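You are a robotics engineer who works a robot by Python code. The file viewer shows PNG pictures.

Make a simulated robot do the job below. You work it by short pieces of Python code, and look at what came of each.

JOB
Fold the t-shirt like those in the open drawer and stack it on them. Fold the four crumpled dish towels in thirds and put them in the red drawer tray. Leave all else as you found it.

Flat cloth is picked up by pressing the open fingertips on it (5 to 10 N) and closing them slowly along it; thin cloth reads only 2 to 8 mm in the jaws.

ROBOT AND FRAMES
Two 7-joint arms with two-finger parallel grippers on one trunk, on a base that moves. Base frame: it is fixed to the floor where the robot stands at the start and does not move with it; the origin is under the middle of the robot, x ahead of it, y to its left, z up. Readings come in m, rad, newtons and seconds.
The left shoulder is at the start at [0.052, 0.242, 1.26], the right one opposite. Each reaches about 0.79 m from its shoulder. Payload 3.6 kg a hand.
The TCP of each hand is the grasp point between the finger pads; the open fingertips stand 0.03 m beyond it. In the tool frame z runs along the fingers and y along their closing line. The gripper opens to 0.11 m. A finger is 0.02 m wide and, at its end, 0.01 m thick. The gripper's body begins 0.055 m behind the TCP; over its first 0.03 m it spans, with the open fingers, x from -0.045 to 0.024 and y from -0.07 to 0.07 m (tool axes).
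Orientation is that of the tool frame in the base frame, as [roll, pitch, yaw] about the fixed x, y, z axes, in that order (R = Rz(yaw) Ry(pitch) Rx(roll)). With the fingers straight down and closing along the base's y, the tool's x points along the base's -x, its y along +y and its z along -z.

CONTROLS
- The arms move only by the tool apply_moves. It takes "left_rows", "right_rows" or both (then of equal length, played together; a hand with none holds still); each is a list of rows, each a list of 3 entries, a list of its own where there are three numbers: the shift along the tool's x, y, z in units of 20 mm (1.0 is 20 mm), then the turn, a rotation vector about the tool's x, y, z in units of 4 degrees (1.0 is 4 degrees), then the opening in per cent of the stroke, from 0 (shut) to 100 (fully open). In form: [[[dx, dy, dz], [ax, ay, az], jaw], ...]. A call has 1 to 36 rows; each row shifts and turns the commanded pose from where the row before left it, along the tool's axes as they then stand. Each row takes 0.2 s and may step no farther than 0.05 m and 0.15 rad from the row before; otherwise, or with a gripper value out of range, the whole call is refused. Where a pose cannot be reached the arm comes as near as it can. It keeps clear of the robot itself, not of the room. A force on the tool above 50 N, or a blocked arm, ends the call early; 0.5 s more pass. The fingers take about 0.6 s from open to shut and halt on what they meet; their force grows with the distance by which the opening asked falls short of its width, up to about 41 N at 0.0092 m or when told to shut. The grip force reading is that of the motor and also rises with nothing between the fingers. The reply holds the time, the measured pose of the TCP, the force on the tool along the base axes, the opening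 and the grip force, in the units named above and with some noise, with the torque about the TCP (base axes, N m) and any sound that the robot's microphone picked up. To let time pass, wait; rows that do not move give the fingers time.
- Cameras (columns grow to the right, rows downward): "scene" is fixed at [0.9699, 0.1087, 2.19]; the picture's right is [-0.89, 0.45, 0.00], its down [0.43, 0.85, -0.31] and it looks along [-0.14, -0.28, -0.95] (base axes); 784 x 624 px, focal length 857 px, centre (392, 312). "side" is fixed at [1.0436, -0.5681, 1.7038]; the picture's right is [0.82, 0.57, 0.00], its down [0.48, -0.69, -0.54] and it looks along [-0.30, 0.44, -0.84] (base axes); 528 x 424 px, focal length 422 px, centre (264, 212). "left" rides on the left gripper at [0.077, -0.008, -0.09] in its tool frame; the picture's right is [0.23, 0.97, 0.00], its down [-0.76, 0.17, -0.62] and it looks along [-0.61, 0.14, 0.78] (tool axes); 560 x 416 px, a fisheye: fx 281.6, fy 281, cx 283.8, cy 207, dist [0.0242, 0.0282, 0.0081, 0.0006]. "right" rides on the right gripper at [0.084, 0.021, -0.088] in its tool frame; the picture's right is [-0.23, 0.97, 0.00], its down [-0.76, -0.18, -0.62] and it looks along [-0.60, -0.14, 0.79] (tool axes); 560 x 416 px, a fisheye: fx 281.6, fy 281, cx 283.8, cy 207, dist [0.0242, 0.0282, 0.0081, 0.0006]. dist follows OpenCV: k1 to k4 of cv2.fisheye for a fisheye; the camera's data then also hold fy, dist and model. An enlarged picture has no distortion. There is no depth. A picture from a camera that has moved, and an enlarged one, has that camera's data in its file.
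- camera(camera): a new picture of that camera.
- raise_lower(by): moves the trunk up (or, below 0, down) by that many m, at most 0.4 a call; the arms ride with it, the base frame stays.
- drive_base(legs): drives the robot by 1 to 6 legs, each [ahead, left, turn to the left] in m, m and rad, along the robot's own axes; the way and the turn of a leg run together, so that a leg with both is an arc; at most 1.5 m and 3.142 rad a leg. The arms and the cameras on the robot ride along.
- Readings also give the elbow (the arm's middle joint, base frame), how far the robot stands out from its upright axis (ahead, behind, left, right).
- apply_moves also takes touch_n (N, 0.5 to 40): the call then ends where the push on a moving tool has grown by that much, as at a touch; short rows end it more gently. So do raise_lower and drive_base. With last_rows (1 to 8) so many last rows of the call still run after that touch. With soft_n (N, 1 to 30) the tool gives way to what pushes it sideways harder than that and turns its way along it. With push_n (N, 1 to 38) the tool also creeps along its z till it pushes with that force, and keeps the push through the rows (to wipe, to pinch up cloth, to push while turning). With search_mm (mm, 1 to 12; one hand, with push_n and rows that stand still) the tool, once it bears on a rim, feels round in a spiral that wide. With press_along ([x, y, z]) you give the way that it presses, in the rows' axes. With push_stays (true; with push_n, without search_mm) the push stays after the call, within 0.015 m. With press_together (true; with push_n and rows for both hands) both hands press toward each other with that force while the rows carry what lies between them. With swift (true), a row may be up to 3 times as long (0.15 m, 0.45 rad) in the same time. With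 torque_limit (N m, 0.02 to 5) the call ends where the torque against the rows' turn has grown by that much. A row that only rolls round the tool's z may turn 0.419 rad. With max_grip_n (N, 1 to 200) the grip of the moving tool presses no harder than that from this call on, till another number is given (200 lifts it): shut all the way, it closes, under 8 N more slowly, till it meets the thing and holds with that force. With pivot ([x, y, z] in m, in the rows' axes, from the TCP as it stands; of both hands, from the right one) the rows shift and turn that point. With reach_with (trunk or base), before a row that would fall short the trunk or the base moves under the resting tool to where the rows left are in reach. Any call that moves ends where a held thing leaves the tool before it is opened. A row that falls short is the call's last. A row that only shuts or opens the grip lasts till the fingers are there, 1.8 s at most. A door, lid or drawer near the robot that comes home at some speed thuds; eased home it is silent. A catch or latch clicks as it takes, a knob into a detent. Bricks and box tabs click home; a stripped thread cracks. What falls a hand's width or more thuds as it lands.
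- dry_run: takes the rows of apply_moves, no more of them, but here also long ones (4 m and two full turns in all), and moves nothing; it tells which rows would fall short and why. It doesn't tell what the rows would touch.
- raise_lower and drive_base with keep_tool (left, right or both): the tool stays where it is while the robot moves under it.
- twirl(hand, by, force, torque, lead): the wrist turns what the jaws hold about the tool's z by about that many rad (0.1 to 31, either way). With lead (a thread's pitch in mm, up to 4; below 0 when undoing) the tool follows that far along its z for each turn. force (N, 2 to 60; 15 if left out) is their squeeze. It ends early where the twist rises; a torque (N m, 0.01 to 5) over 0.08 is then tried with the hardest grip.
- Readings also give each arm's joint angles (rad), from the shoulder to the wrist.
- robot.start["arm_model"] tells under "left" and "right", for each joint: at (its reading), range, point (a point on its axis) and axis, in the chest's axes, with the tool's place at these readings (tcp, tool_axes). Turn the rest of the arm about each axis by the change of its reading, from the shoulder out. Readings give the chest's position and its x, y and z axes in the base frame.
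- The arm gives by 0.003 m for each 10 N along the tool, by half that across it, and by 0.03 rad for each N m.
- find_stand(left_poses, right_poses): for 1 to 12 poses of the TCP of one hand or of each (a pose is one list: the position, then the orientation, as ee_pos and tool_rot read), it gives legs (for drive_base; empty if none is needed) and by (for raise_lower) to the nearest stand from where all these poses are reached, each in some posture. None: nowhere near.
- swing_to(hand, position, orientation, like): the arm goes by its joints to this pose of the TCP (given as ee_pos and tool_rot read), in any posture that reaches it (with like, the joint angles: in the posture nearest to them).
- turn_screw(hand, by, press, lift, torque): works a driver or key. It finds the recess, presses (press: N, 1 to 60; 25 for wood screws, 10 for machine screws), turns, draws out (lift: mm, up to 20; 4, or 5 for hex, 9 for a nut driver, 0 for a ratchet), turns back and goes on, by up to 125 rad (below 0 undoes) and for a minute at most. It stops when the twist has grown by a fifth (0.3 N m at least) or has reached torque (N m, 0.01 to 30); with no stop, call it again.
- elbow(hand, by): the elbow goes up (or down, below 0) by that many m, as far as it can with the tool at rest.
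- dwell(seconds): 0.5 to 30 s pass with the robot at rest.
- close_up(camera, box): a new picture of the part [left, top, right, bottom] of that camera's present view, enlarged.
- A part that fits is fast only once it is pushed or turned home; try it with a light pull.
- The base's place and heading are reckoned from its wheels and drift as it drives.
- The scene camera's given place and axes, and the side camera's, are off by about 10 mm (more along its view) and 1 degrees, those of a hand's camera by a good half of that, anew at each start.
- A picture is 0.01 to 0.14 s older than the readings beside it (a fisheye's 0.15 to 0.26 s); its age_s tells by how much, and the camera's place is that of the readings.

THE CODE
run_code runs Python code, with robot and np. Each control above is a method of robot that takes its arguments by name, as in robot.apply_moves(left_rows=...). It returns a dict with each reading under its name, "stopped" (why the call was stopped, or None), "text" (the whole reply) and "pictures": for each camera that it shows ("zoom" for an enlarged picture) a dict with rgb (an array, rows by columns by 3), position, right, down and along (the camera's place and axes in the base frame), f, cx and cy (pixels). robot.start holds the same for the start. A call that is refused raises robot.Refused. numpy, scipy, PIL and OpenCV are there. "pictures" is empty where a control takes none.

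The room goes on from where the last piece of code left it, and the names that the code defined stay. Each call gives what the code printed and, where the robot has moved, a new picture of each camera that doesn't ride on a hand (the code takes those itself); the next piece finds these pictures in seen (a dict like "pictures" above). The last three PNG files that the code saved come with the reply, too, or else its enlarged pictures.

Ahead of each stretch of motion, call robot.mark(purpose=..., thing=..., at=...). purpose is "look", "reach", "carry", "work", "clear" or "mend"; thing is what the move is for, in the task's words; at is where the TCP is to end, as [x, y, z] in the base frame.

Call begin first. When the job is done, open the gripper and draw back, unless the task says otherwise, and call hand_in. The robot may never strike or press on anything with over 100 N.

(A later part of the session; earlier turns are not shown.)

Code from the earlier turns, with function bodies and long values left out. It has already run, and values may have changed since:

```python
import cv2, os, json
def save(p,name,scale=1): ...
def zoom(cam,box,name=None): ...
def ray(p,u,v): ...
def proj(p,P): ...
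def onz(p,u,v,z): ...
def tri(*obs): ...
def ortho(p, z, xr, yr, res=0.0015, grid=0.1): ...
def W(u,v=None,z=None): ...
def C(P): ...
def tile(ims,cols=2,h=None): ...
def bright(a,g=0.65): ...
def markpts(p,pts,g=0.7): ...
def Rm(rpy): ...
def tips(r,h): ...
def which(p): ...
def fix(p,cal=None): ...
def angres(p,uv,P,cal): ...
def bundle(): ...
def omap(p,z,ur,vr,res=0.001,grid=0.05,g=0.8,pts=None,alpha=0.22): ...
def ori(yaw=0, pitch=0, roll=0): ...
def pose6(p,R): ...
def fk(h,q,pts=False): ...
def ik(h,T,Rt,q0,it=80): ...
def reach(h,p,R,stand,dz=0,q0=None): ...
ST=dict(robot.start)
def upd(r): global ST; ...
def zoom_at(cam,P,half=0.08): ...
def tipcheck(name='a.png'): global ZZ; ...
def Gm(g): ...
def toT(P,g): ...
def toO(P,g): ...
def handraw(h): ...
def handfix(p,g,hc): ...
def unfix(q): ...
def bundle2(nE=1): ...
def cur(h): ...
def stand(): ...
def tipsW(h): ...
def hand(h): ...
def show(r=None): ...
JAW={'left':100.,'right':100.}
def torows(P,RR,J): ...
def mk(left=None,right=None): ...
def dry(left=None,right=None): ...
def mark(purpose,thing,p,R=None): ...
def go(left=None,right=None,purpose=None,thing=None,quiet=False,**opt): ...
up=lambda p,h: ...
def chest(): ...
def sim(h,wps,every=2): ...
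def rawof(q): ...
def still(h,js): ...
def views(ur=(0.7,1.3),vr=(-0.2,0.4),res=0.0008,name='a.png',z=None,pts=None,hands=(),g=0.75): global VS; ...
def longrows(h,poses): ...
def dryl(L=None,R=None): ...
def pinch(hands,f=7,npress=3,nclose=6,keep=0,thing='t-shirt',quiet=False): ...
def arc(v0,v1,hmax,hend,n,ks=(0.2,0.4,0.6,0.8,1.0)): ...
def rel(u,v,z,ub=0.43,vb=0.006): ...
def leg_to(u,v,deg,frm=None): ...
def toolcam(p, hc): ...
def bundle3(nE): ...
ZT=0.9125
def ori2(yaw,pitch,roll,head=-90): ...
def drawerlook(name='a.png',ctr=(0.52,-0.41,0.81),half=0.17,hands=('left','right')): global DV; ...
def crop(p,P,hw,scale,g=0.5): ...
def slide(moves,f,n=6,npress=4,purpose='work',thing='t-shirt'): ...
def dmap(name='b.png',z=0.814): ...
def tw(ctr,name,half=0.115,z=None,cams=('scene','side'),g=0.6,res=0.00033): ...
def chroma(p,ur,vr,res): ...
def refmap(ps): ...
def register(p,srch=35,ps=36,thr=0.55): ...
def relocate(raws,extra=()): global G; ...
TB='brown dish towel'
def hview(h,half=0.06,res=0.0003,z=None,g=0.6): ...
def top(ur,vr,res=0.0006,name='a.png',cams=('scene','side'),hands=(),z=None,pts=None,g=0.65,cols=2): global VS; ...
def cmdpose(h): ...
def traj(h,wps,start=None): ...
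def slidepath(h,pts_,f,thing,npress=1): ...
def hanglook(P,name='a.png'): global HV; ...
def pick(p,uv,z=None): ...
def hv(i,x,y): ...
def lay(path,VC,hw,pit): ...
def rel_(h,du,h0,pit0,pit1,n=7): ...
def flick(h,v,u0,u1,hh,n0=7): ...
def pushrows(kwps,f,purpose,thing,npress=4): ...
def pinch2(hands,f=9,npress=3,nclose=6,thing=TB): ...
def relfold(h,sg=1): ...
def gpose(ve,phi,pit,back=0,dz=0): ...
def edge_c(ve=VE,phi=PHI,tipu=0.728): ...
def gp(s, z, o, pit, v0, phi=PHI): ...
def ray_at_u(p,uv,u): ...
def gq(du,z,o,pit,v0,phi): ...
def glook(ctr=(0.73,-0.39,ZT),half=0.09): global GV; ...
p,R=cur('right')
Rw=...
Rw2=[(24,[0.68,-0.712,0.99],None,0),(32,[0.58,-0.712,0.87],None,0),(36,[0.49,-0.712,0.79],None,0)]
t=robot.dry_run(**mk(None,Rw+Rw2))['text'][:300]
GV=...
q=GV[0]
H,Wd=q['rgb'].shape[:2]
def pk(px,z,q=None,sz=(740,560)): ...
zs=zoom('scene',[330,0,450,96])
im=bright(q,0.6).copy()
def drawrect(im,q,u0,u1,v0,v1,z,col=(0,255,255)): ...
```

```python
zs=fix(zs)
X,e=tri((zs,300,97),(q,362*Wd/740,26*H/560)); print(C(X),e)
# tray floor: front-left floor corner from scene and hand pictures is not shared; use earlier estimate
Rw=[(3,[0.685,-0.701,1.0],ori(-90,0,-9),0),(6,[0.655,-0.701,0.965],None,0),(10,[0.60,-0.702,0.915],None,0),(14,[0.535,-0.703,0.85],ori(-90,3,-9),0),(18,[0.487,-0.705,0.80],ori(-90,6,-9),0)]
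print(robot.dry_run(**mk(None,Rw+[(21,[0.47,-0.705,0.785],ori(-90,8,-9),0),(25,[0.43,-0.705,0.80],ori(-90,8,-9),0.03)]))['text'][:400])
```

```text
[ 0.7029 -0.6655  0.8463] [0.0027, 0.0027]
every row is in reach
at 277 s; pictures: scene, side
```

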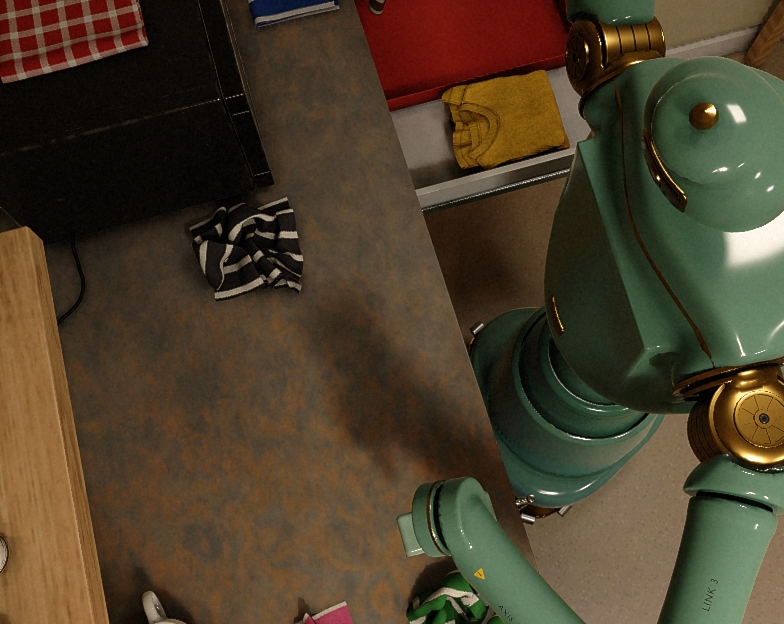

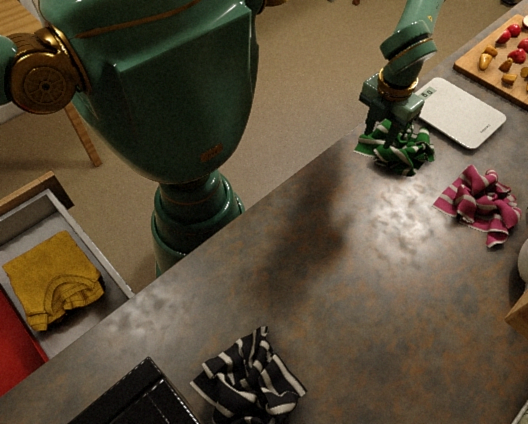

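```python
go(None,Rw,'carry',TB)
def traylook(z=0.775):
    global GV
    GV=[hand('right')]
    im=omap(GV[0],z,(0.32,0.78),(-0.85,-0.45),0.0007,g=0.6,alpha=0.15)
    zs=fix(zoom('scene',[340,0,580,130])); GV.append(zs)
    im2=omap(zs,z,(0.32,0.78),(-0.85,-0.45),0.0007,g=0.6,alpha=0.15)
    save(tile([im,im2]),'b.png'); save(cv2.resize(bright(GV[0],0.6),(1120,832)),'a.png')
traylook()
```

```text
t 281.9 stopped: None stand [ 0.461  0.027 -3.022] chest z 1.2619
  left tip [0.8601 0.2694 1.0431] dir [ 0.    0.01 -1.  ] x [-0.  1.  0.] open 0.0396 grip 0.0 F [-0.4  0.   0.7] elb [0.71 0.52 1.26] q [ 1.6  1.1 -1.5  2.2  2.2 -1.9  0.2]
  right tip [ 0.4862 -0.7034  0.8004] dir [ 0.1  -0.16 -0.98] x [ 0.01  0.99 -0.16] open 0.0084 grip 41.0 F [0.  0.3 0. ] elb [ 0.43 -0.52  1.27] q [ 1.1  1.8 -2.4  1.3 -0.5  0.3 -3. ]
at 282 s; pictures: scene, side, b.png, a.png
```

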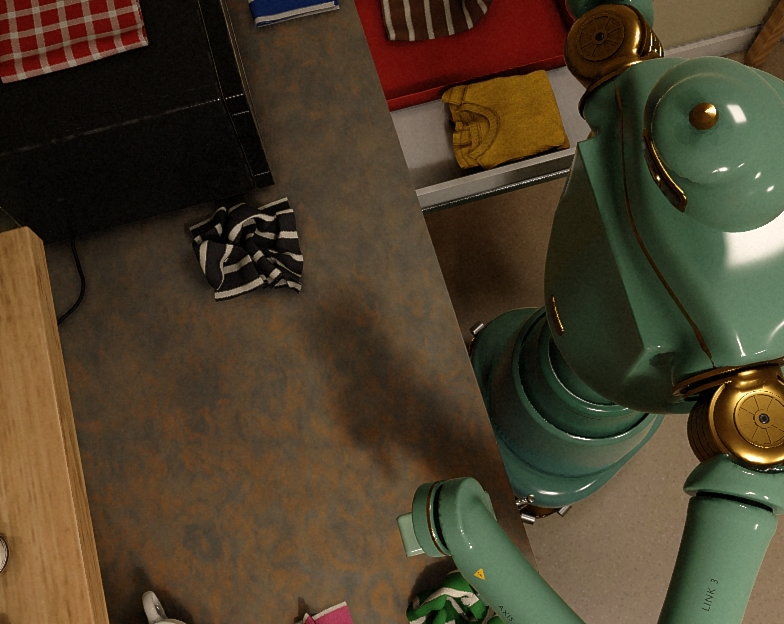

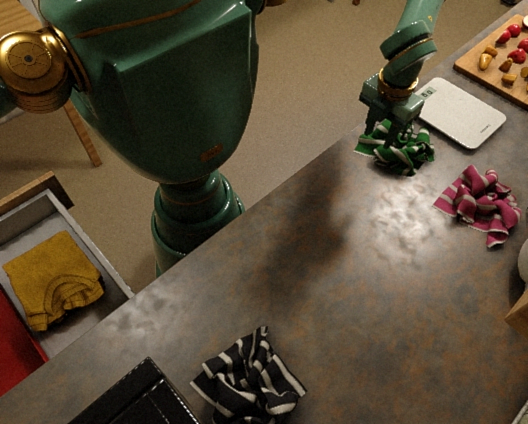

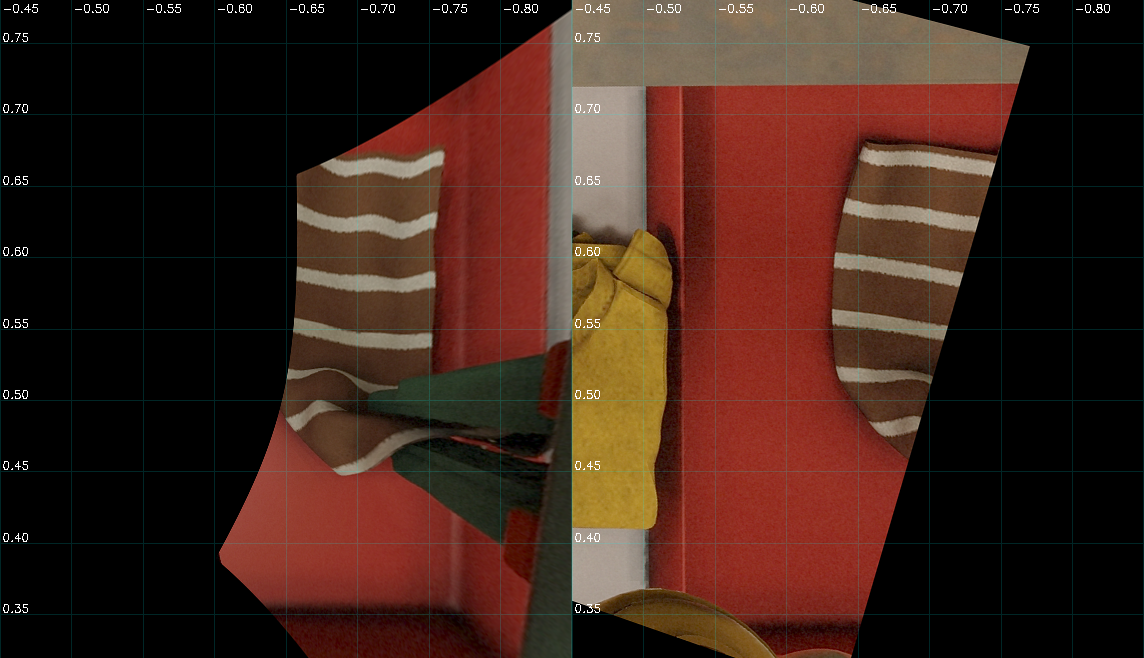

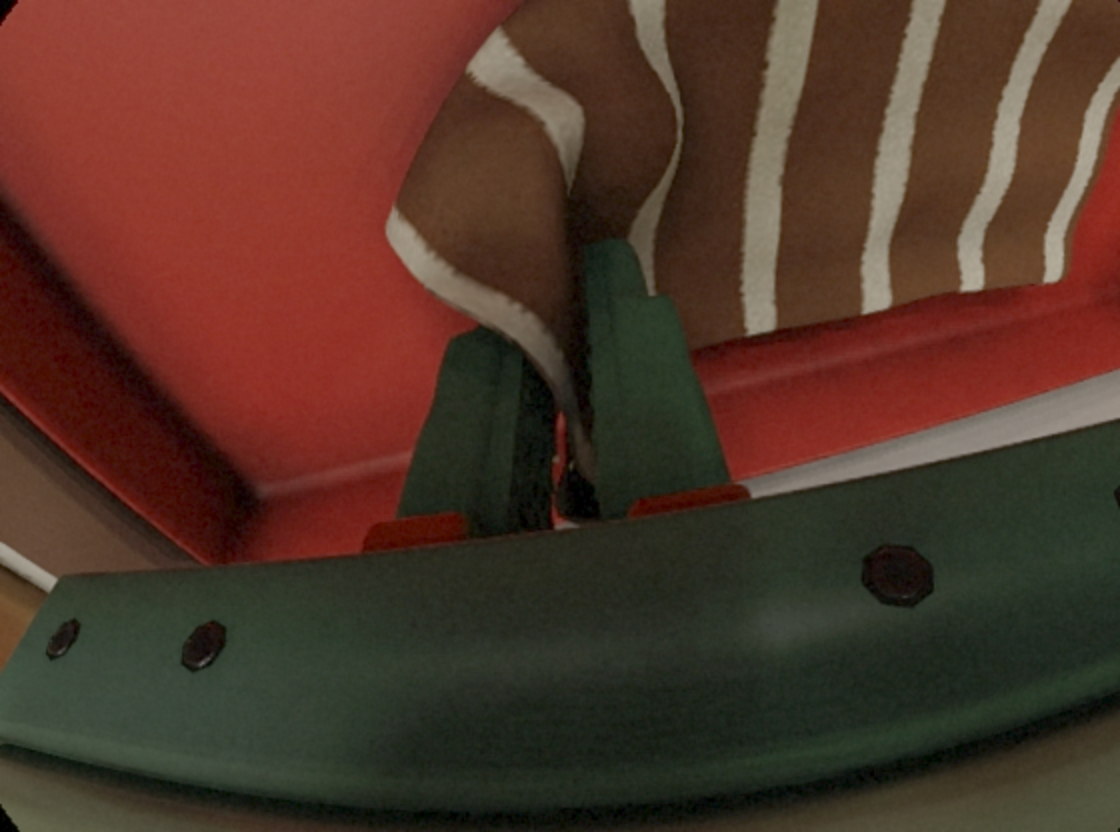

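```python
show()
Rw=[(4,[0.455,-0.716,0.787],ori(-90,5,-10),0),(7,[0.445,-0.716,0.789],ori(-90,4,-10),0.032),(10,[0.418,-0.716,0.80],ori(-90,0,-10),0.036),(14,[0.425,-0.705,0.865],ori(-90,0,-9),0.036),(18,[0.50,-0.66,0.97],ori(-90,0,-6),0.03)]
t=robot.dry_run(**mk(None,Rw))['text'][:400]; print(t)
if 'every row' in t:
    go(None,Rw[:1],'carry',TB,quiet=True)
    go(None,[(k-4,*w) for k,*w in Rw[1:]],'clear',TB)
    traylook()
```

```text
t 281.9 stopped: None stand [ 0.461  0.027 -3.022] chest z 1.2619
  left tip [0.8601 0.2694 1.0431] dir [ 0.    0.01 -1.  ] x [-0.  1.  0.] open 0.0396 grip 0.0 F [-0.4  0.   0.7] elb [0.71 0.52 1.26] q [ 1.6  1.1 -1.5  2.2  2.2 -1.9  0.2]
  right tip [ 0.4862 -0.7034  0.8004] dir [ 0.1  -0.16 -0.98] x [ 0.01  0.99 -0.16] open 0.0084 grip 41.0 F [0.  0.3 0. ] elb [ 0.43 -0.52  1.27] q [ 1.1  1.8 -2.4  1.3 -0.5  0.3 -3. ]
every row is in reach
t 288.3 stopped: None stand [ 0.461  0.027 -3.022] chest z 1.2621
  left tip [0.8601 0.2694 1.043 ] dir [ 0.    0.01 -1.  ] x [-0.  1.  0.] open 0.0396 grip 0.1 F [-0.5  0.1  0.8] elb [0.71 0.52 1.26] q [ 1.6  1.1 -1.5  2.2  2.2 -1.9  0.2]
  right tip [ 0.5006 -0.6585  0.9701] dir [ 0.   -0.11 -0.99] x [ 0.    0.99 -0.11] open 0.0296 grip 0.1 F [-0.1 -0.  -0.1] elb [ 0.29 -0.45  1.29] q [ 1.5  2.3 -1.8  1.8 -2.   1.4 -2.5]
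at 288 s; pictures: scene, side, b.png, a.png
```

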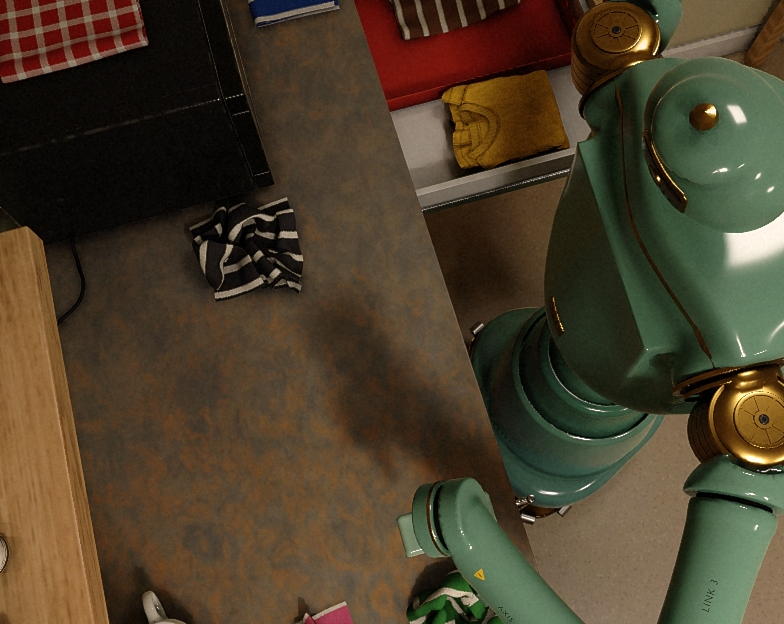

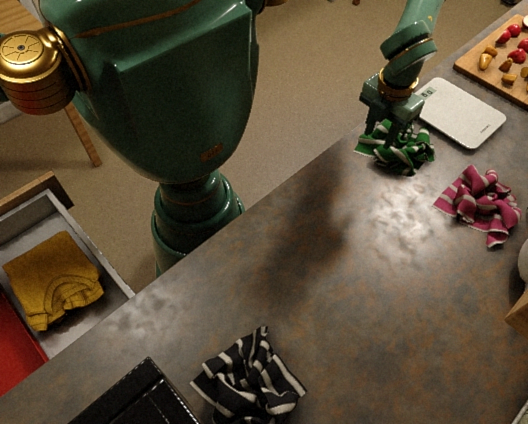

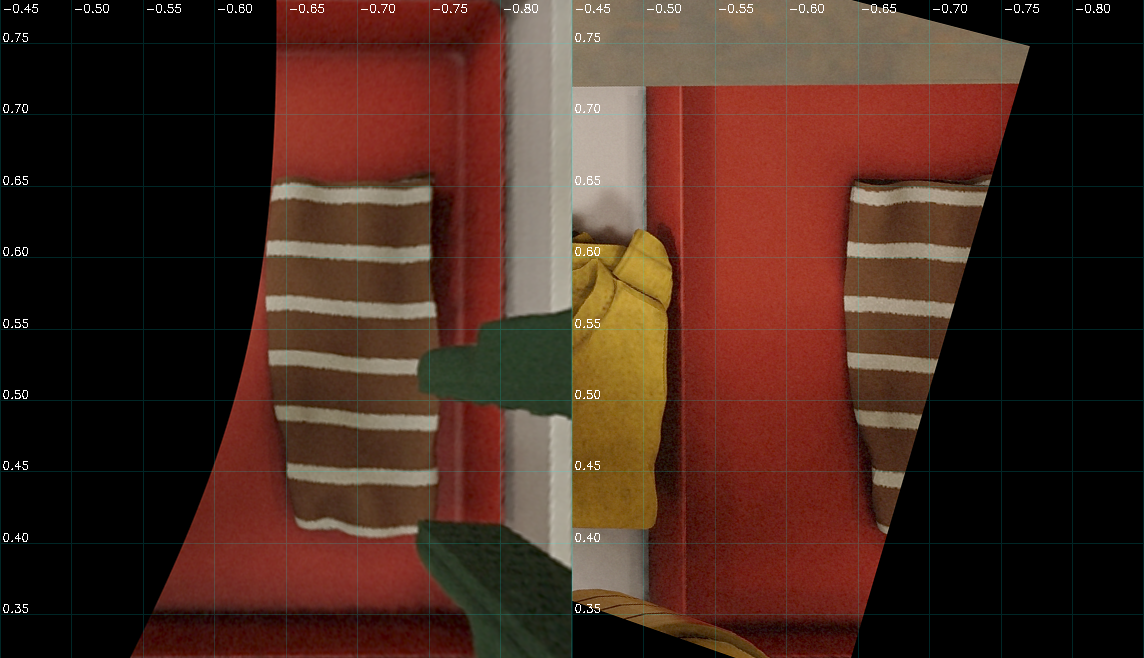

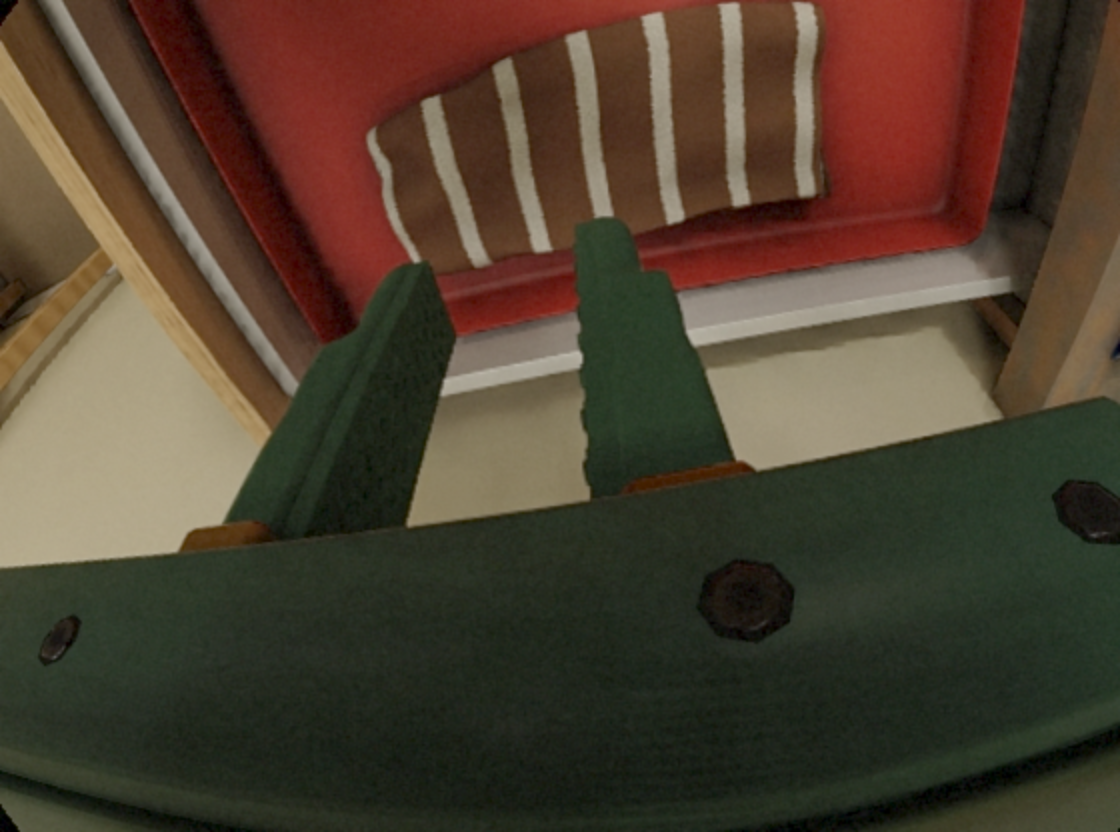

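```python
TK='black dish towel'
top((0.91,1.15),(-0.35,-0.11),0.00033,g=0.45)
```

```text
at 288 s; pictures: a.png
```

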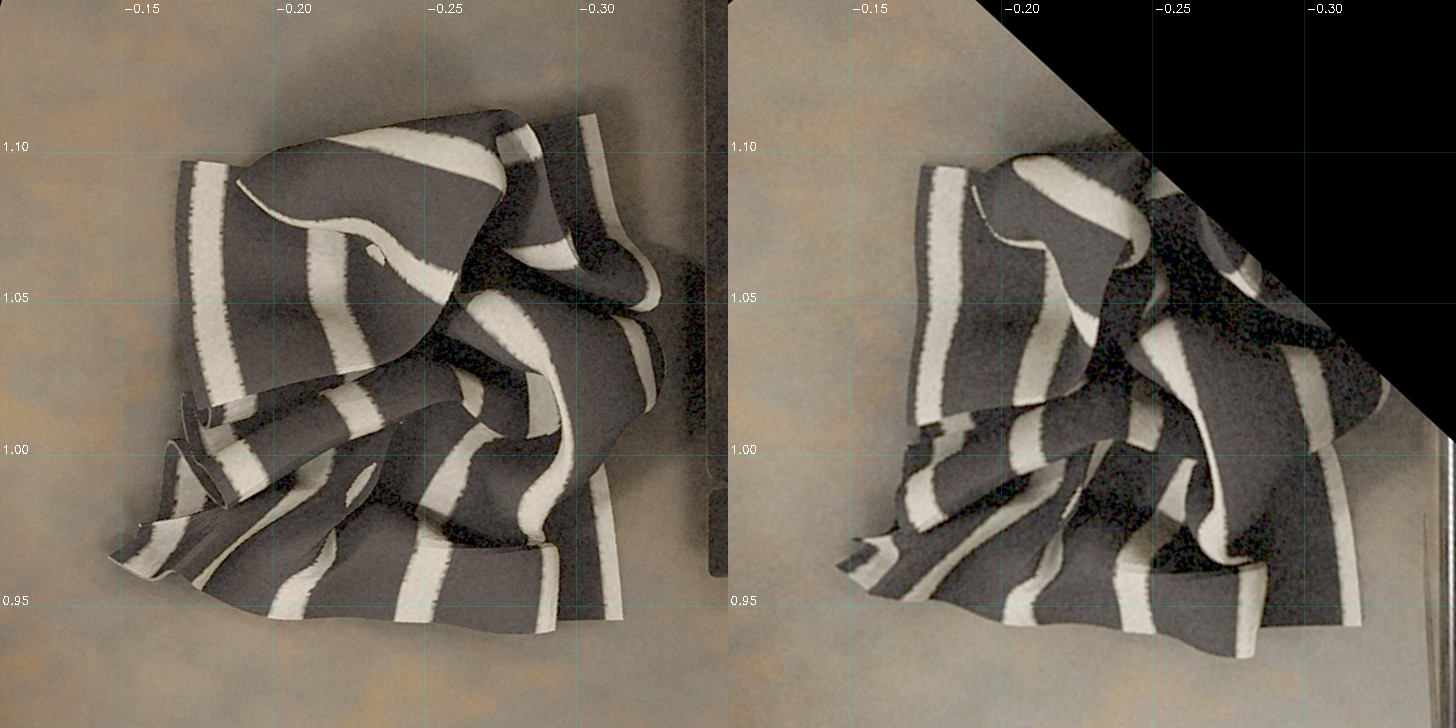

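```python
Rw=[(5,[0.64,-0.52,1.03],ori(-80,0,-3),0.015),(11,[0.84,-0.26,1.02],ori(-66),0.0),(15,[0.945,-0.15,0.975],ori(-60),0.0),(17,[0.96,-0.146,0.955],ori(-60),0.0)]
t=robot.dry_run(**mk(None,Rw))['text'][:400]; print(t)
if 'every row' in t:
    go(None,Rw,'reach',TK)
    im,p=hview('right',0.07,0.00022,z=ZT+0.005,g=0.45)
    save(tile([im,cv2.resize(bright(p,0.5),(856,636))]),'a.png')
```

```text
STEP TOO LONG right_rows 0.05906902723947911 0.04164429948035727
every row is in reach
STEP TOO LONG right_rows 0.05906902723947911 0.04164429948035727
Traceback (most recent call last):
  File "code103", line 4, in <module>
    go(None,Rw,'reach',TK)
    ~~^^^^^^^^^^^^^^^^^^^^
  File "code14", line 59, in go
    r=upd(robot.apply_moves(**{a:b[i:i+m] for a,b in kw.items()},**opt))
          ~~~~~~~~~~~~~~~~~^^^^^^^^^^^^^^^^^^^^^^^^^^^^^^^^^^^^^^^^^^^^
Refused: row 7 steps farther than a row can; nothing moved
at 288 s; pictures: scene, side
```

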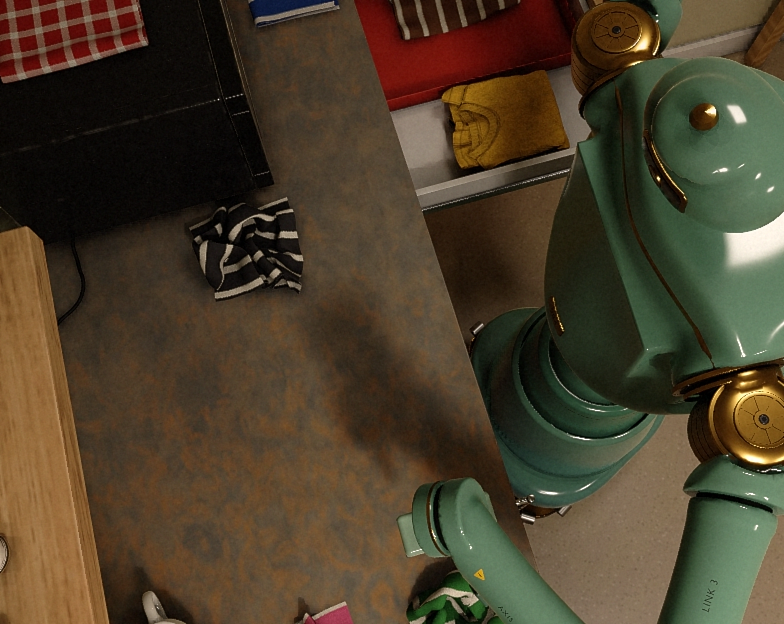

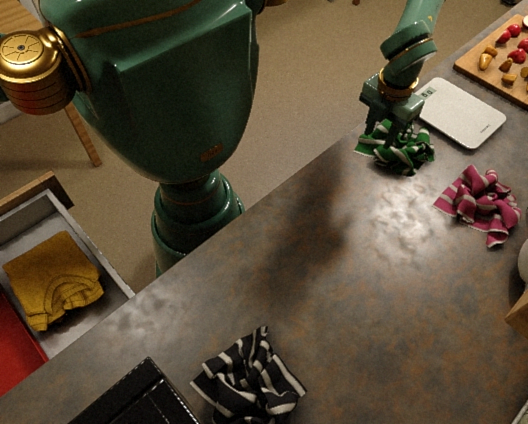

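```python
Rw=[(6,[0.64,-0.52,1.03],ori(-80,0,-3),0.015),(14,[0.84,-0.26,1.02],ori(-66),0.0),(19,[0.945,-0.15,0.975],ori(-60),0.0),(21,[0.96,-0.146,0.955],ori(-60),0.0)]
go(None,Rw,'reach',TK)
im,p=hview('right',0.07,0.00022,z=ZT+0.005,g=0.45)
save(tile([im,cv2.resize(bright(p,0.5),(856,636))]),'a.png')
```

```text
t 292.8 stopped: None stand [ 0.461  0.027 -3.022] chest z 1.2619
  left tip [0.8605 0.2696 1.0429] dir [ 0.    0.01 -1.  ] x [-0.  1.  0.] open 0.0396 grip 0.1 F [-0.3  0.   0.5] elb [0.71 0.52 1.26] q [ 1.6  1.1 -1.5  2.2  2.2 -1.9  0.2]
  right tip [ 0.9577 -0.144   0.9564] dir [-0.    0.01 -1.  ] x [-0.5   0.87  0.  ] open 0.0 grip 29.8 F [0.1 0.  0.1] elb [ 0.76 -0.36  1.19] q [ 1.4  0.5 -1.5  1.5 -2.4  1.9 -1.7]
at 293 s; pictures: scene, side, a.png
```

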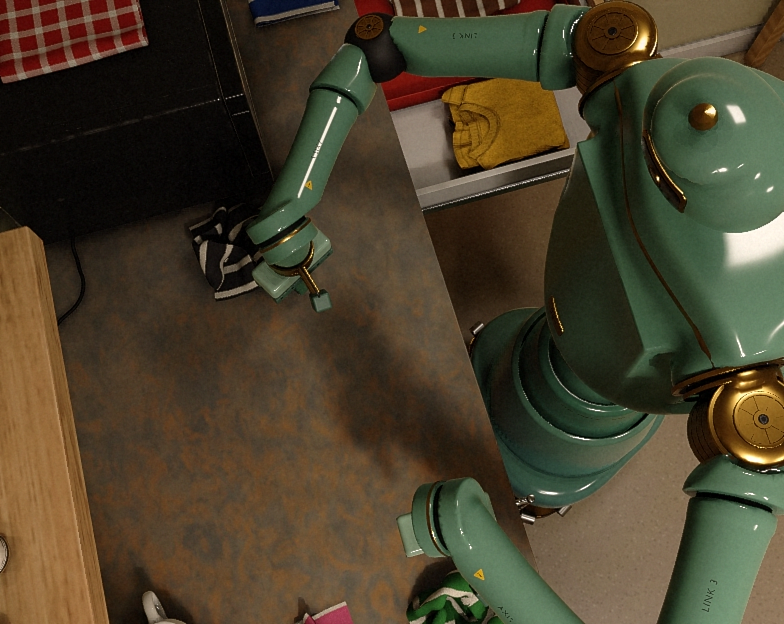

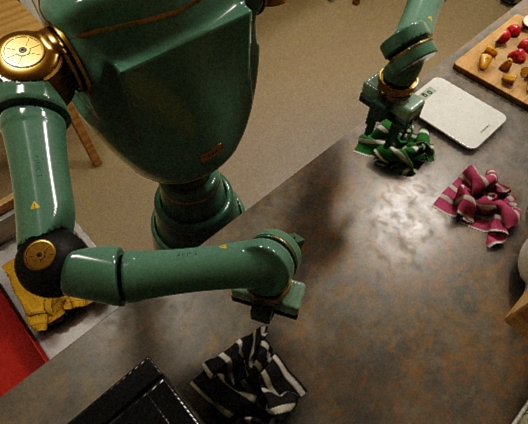

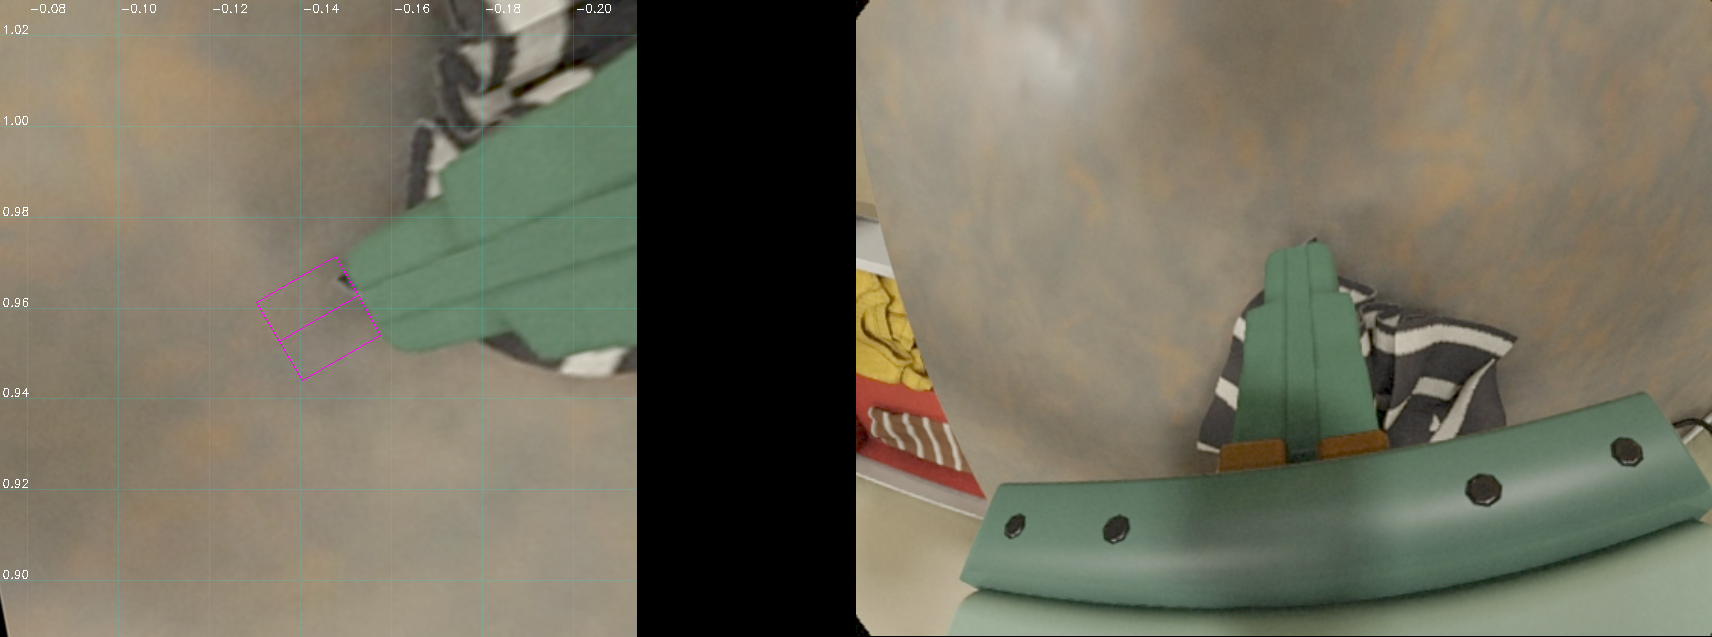

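```python
go(None,[(4,[0.966,-0.157,ZT+0.004],ori(-60),0.0)],'reach',TK,quiet=True)
r=slidepath('right',[(1,0.962,-0.153),(7,0.87,-0.07),(13,0.772,0.004),(14,0.765,0.009)],5,TK,npress=3)
top((0.70,1.16),(-0.36,0.10),0.0007,g=0.5)
```

```text
t 297.9 stopped: None stand [ 0.461  0.027 -3.022] chest z 1.2622
  left tip [0.8603 0.2696 1.043 ] dir [ 0.    0.01 -1.  ] x [-0.  1.  0.] open 0.0396 grip 0.1 F [-0.5 -0.   0.7] elb [0.71 0.52 1.26] q [ 1.6  1.1 -1.5  2.2  2.2 -1.9  0.2]
  right tip [0.7653 0.0089 0.9122] dir [ 0.01 -0.   -1.  ] x [-0.5   0.87 -0.  ] open 0.0 grip 29.1 F [ 1.3 -0.2  3.6] elb [ 0.77 -0.28  1.13] q [ 1.2  0.2 -1.6  2.  -2.7  2.  -1. ]
at 298 s; pictures: scene, side, a.png
```

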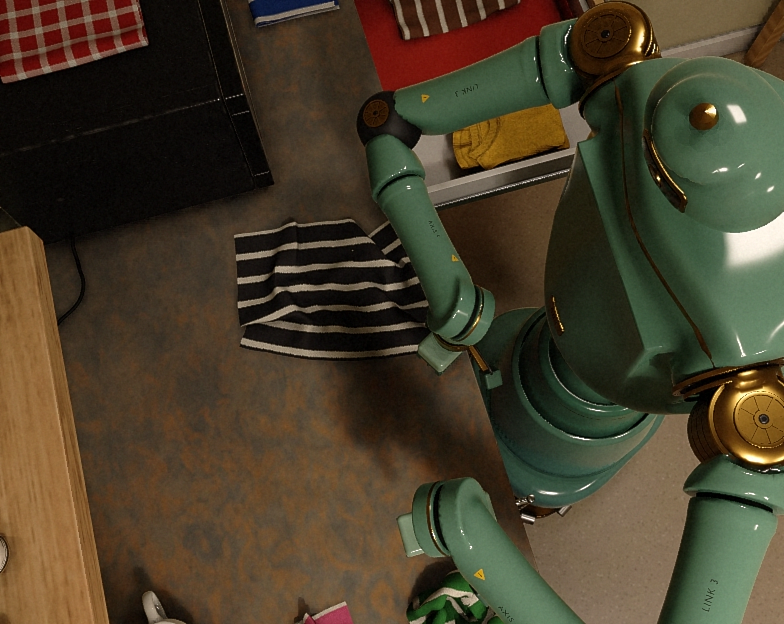

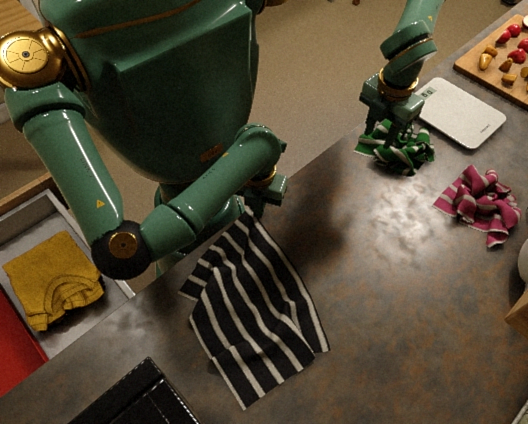

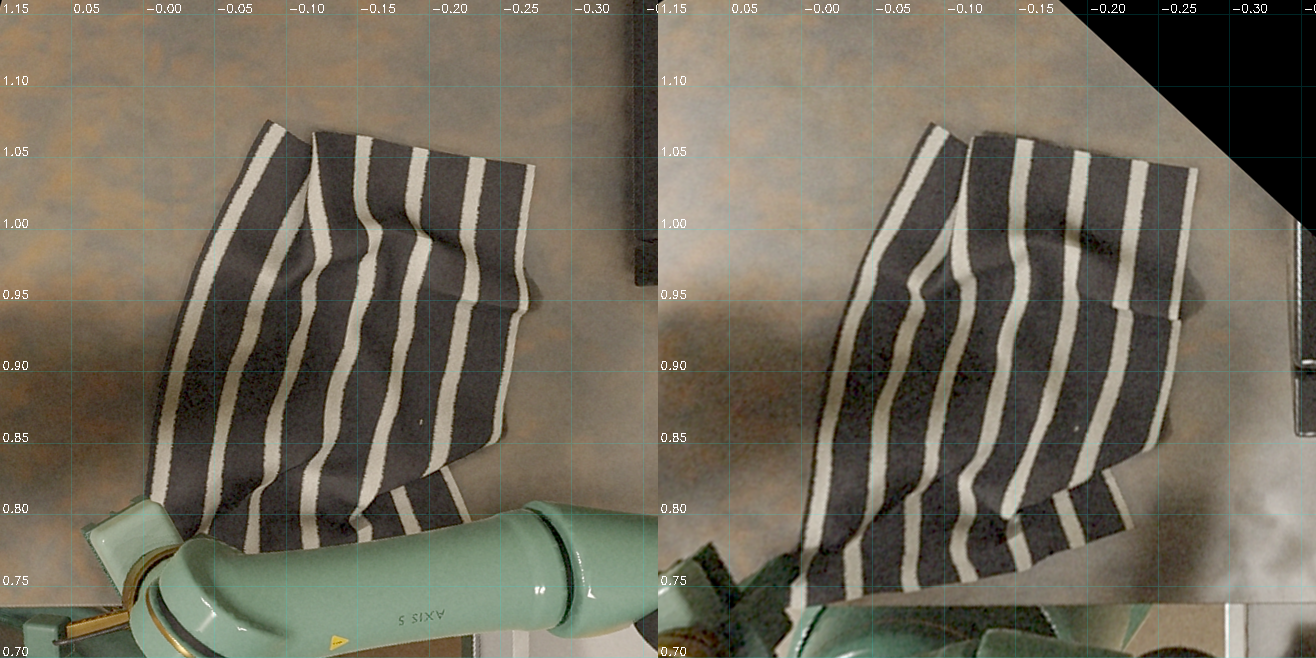

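```python
p,R=cur('right')
Rw=[(2,[p[0]+0.004,p[1]-0.004,ZT+0.03],None,0.0),(7,[0.86,-0.15,ZT+0.075],ori(-80,0,-4),0.03),(12,[0.935,-0.246,ZT+0.05],ori(-95,0,-7),0.04),(15,[0.942,-0.252,ZT+0.035],ori(-96,0,-7),0.04)]
Lw=[(3,[0.875,0.235,ZT+0.125],ori(-92),0.04),(12,[0.962,-0.035,ZT+0.055],ori(-111,0,-3),0.04),(15,[0.969,-0.051,ZT+0.03],ori(-114,0,-3),0.04)]
t=robot.dry_run(**mk(Lw,Rw))['text'][:400]; print(t)
def both(half=0.06,g=0.5):
    global HB
    a_,pl=hview('left',half,0.00022,g=g); b_,pr=hview('right',half,0.00022,g=g); HB=[pl,pr]
    save(tile([a_,b_]),'b.png')
if 'every row' in t:
    go(Lw,Rw,'reach',TK); both(0.075)
```

```text
every row is in reach
t 301.5 stopped: None stand [ 0.461  0.027 -3.022] chest z 1.2622
  left tip [ 0.9679 -0.0523  0.9421] dir [-0.   -0.05 -1.  ] x [ 0.41  0.91 -0.05] open 0.0396 grip 0.0 F [-0.5  0.1  0.7] elb [0.82 0.21 1.18] q [ 1.4 -0.  -1.5  1.1  1.9 -1.8 -0.3]
  right tip [ 0.9433 -0.2518  0.9452] dir [-0.01 -0.12 -0.99] x [ 0.1   0.99 -0.12] open 0.04 grip 0.1 F [-0.   0.2  0. ] elb [ 0.73 -0.42  1.21] q [ 1.4  0.7 -1.6  1.6 -2.4  1.8 -1.2]
at 302 s; pictures: scene, side, b.png
```

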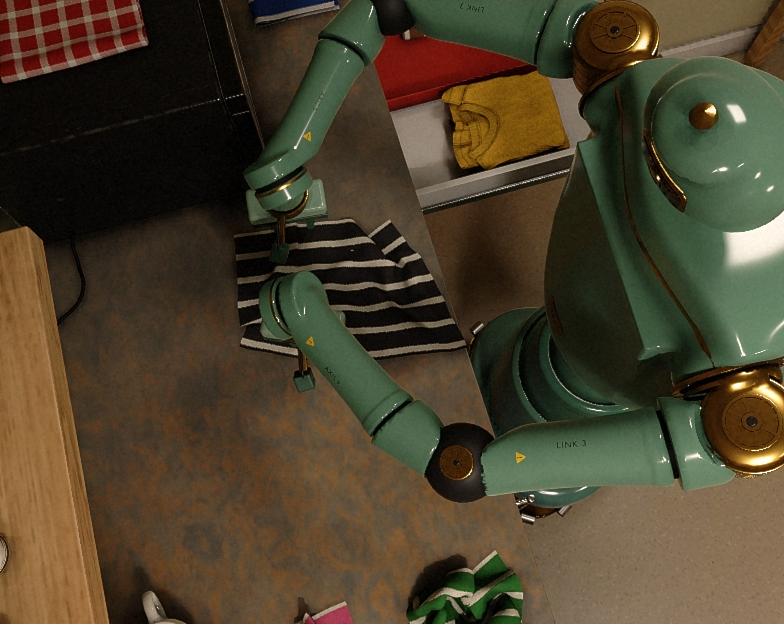

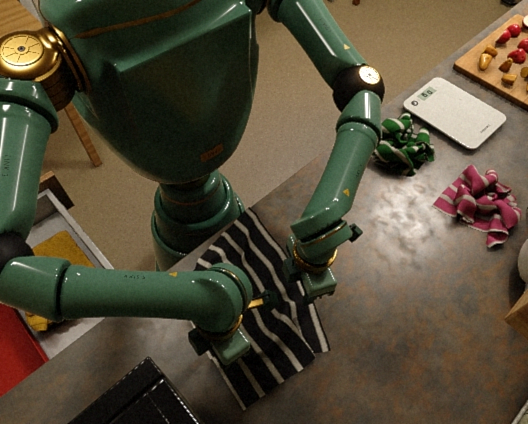

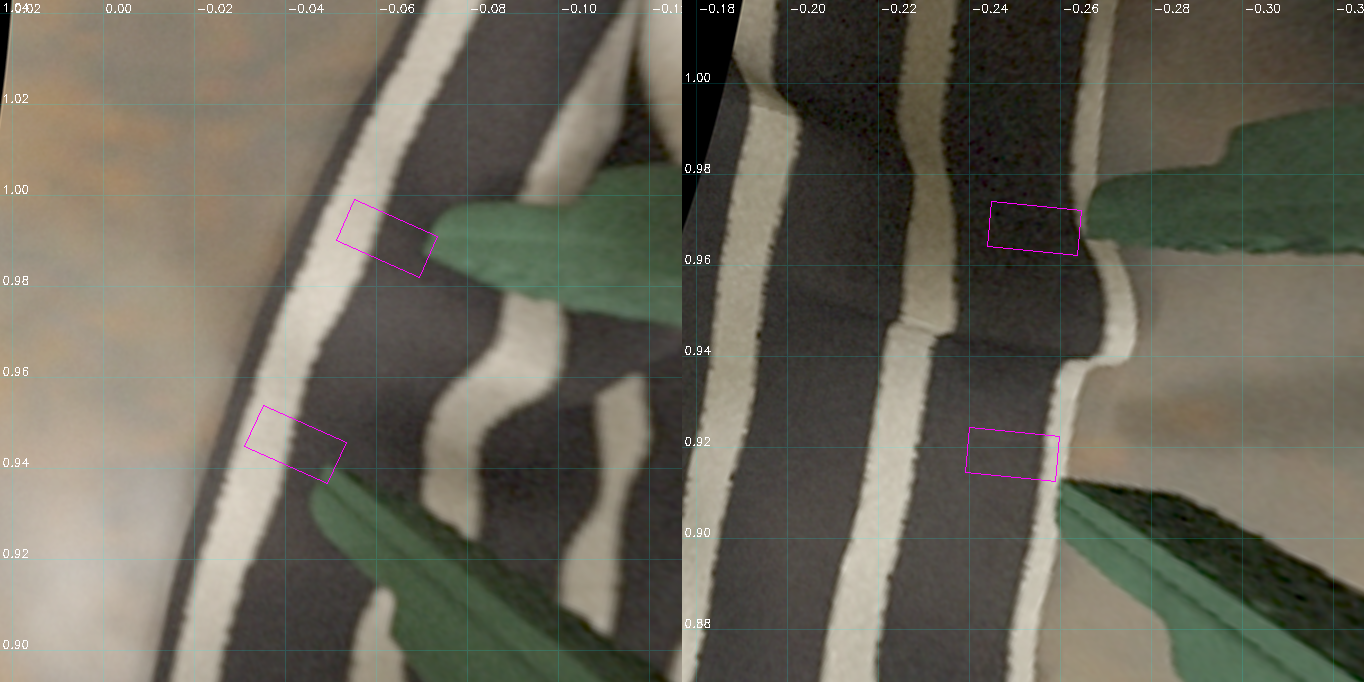

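```python
go([(4,[0.969,-0.051,ZT+0.002],ori(-114,0,-3),0.04)],[(4,[0.9425,-0.2515,ZT+0.004],ori(-96,0,-6),0.04)],'reach',TK,quiet=True)
ok=pinch2(('left','right'),thing=TK); print(ok)
```

```text
t 315.1 stopped: None stand [ 0.461  0.027 -3.022] chest z 1.2623
  left tip [ 0.969  -0.0516  0.9118] dir [ 0.   -0.06 -1.  ] x [ 0.41  0.91 -0.05] open 0.002 grip 37.4 F [-1.9  0.9 10.7] elb [0.82 0.2  1.17] q [ 1.3 -0.  -1.5  1.   1.8 -1.7 -0.4]
  right tip [ 0.9422 -0.2517  0.9143] dir [ 0.   -0.11 -0.99] x [ 0.11  0.99 -0.11] open 0.0072 grip 4.4 F [0.5 0.7 8.3] elb [ 0.73 -0.42  1.19] q [ 1.4  0.7 -1.6  1.6 -2.4  1.8 -1.2]
False
at 315 s; pictures: scene, side
```

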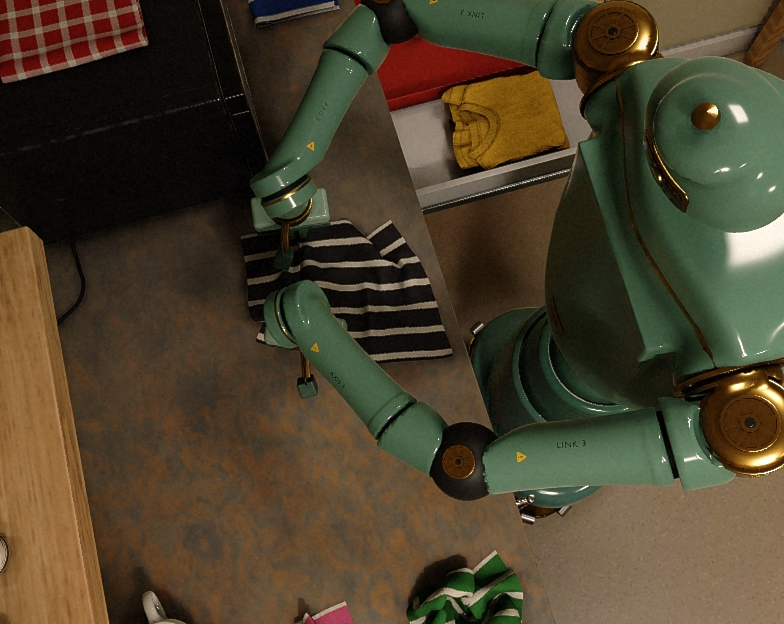

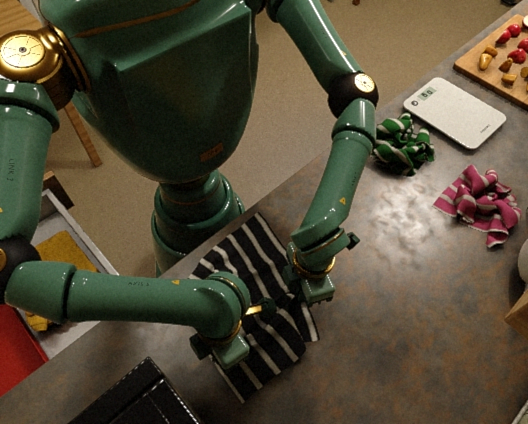

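```python
print(r['text'][:200] if False else ST['text'][:1500])
GV=[hand('right'),zoom('right',[190,110,390,258]),zoom_at('side',W([0.945,-0.25,ZT]),0.08)]
save(tile([cv2.resize(bright(q,0.5),(700,530)) for q in GV]),'a.png')
```

```text
time_s: 315.1
left_ee_pos: [0.9311, -0.2638, 0.9417]
left_tool_rot: [3.114, 0.054, 0.923]
left_contact_force: [-1.7, 1.3, 10.7]
left_torque: [0.09, -0.03, 0.0]
left_opening: 0.002
left_grip_force: 37.4
left_joint angles: [1.34, -0.042, -1.489, 1.014, 1.799, -1.716, -0.356]
left_elbow: [0.841, 0.019, 1.166]
right_ee_pos: [0.8598, -0.4512, 0.9441]
right_tool_rot: [3.126, 0.108, 1.229]
right_contact_force: [0.6, 0.6, 8.3]
right_torque: [0.06, 0.0, -0.06]
right_opening: 0.0072
right_grip_force: 4.4
right_joint angles: [1.379, 0.726, -1.571, 1.59, -2.41, 1.77, -1.166]
right_elbow: [0.616, -0.5679, 1.191]
left joints allow a turn about the tool's z of: [2.618, -3.84]
right joints allow a turn about the tool's z of: [4.363, -1.92]
trunk travel left (down, up): [-0.375, 0.388]
robot x, y, heading: [0.4543, -0.0739, -0.282]
stands out: [0.57, 0.32, 0.3, 0.49]
chest position: [0.4818, -0.0843, 1.2623]
chest axes: [[0.9567, -0.2777, -0.0875], [0.2788, 0.9604, -0.0003], [0.0841, -0.0241, 0.9962]]
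stops so far: 1
at 315 s; pictures: a.png
```

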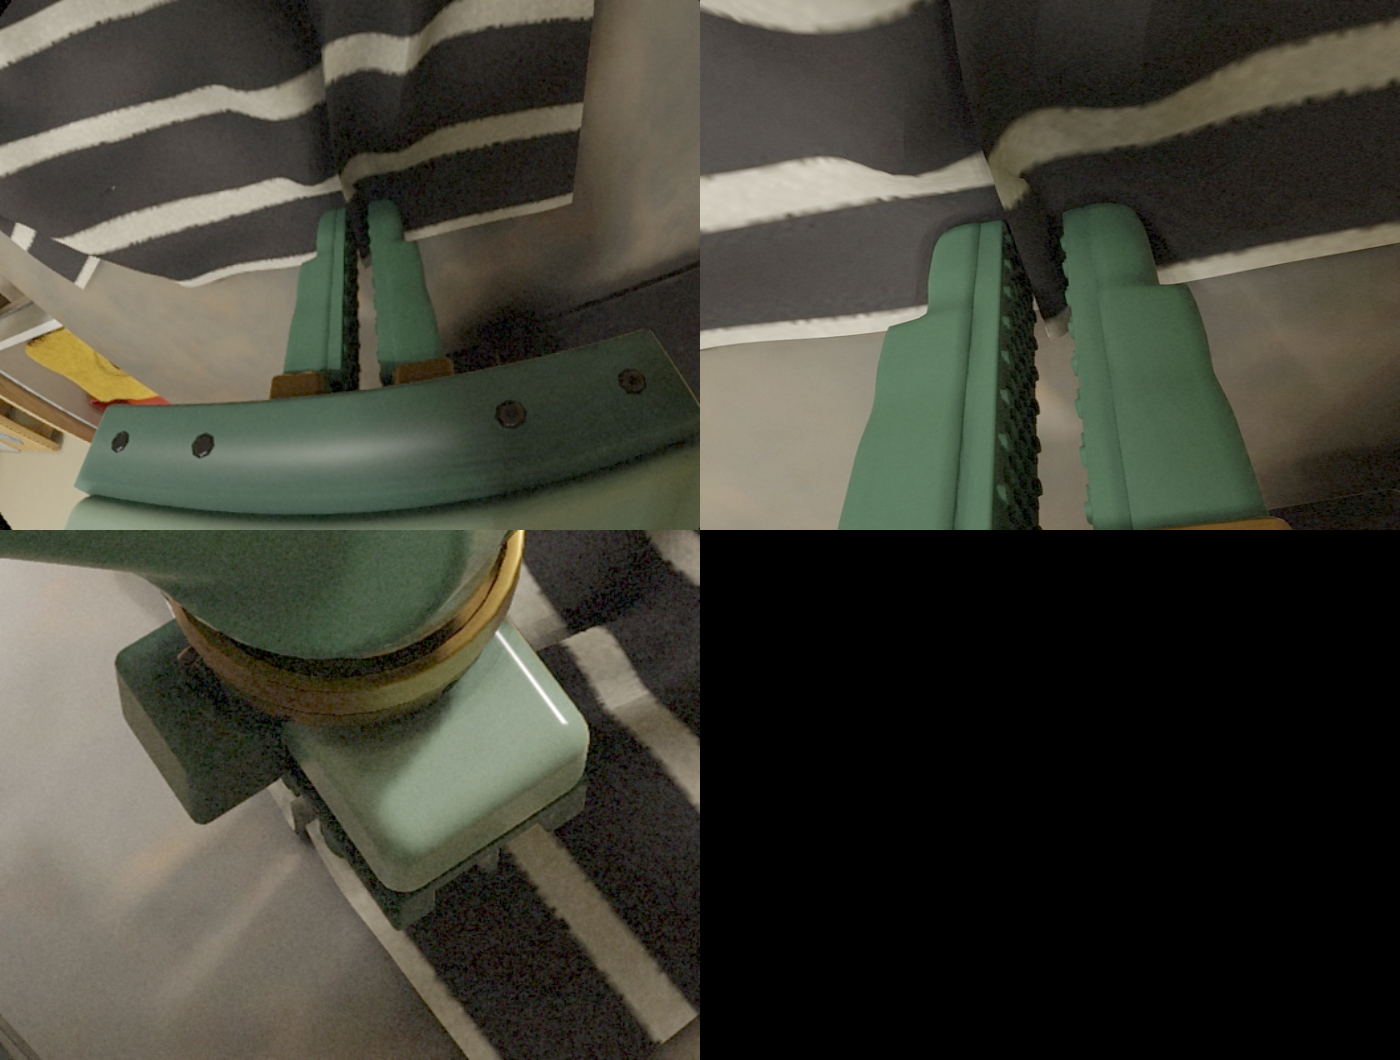

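```python
p,R=cur('right'); mark('work',TK,p,R)
r=upd(robot.apply_moves(right_rows=[[[0,0,-0.13],[0,0,0],5.0],[[0,0,-0.03],[0,0,0],0.0],[[0,0,0],[0,0,0],0.0]])); JAW['right']=0.; show(r)
```

```text
t 316.0 stopped: None stand [ 0.461  0.027 -3.022] chest z 1.2622
  left tip [ 0.9691 -0.0516  0.9117] dir [ 0.   -0.06 -1.  ] x [ 0.41  0.91 -0.05] open 0.002 grip 36.9 F [-2.2  1.2 10.5] elb [0.82 0.2  1.17] q [ 1.3 -0.  -1.5  1.   1.8 -1.7 -0.4]
  right tip [ 0.9415 -0.2515  0.9145] dir [ 0.   -0.11 -0.99] x [ 0.1   0.99 -0.11] open 0.0024 grip 38.4 F [0.7 0.2 2.8] elb [ 0.73 -0.42  1.19] q [ 1.4  0.7 -1.6  1.6 -2.4  1.8 -1.2]
at 316 s; pictures: scene, side
```

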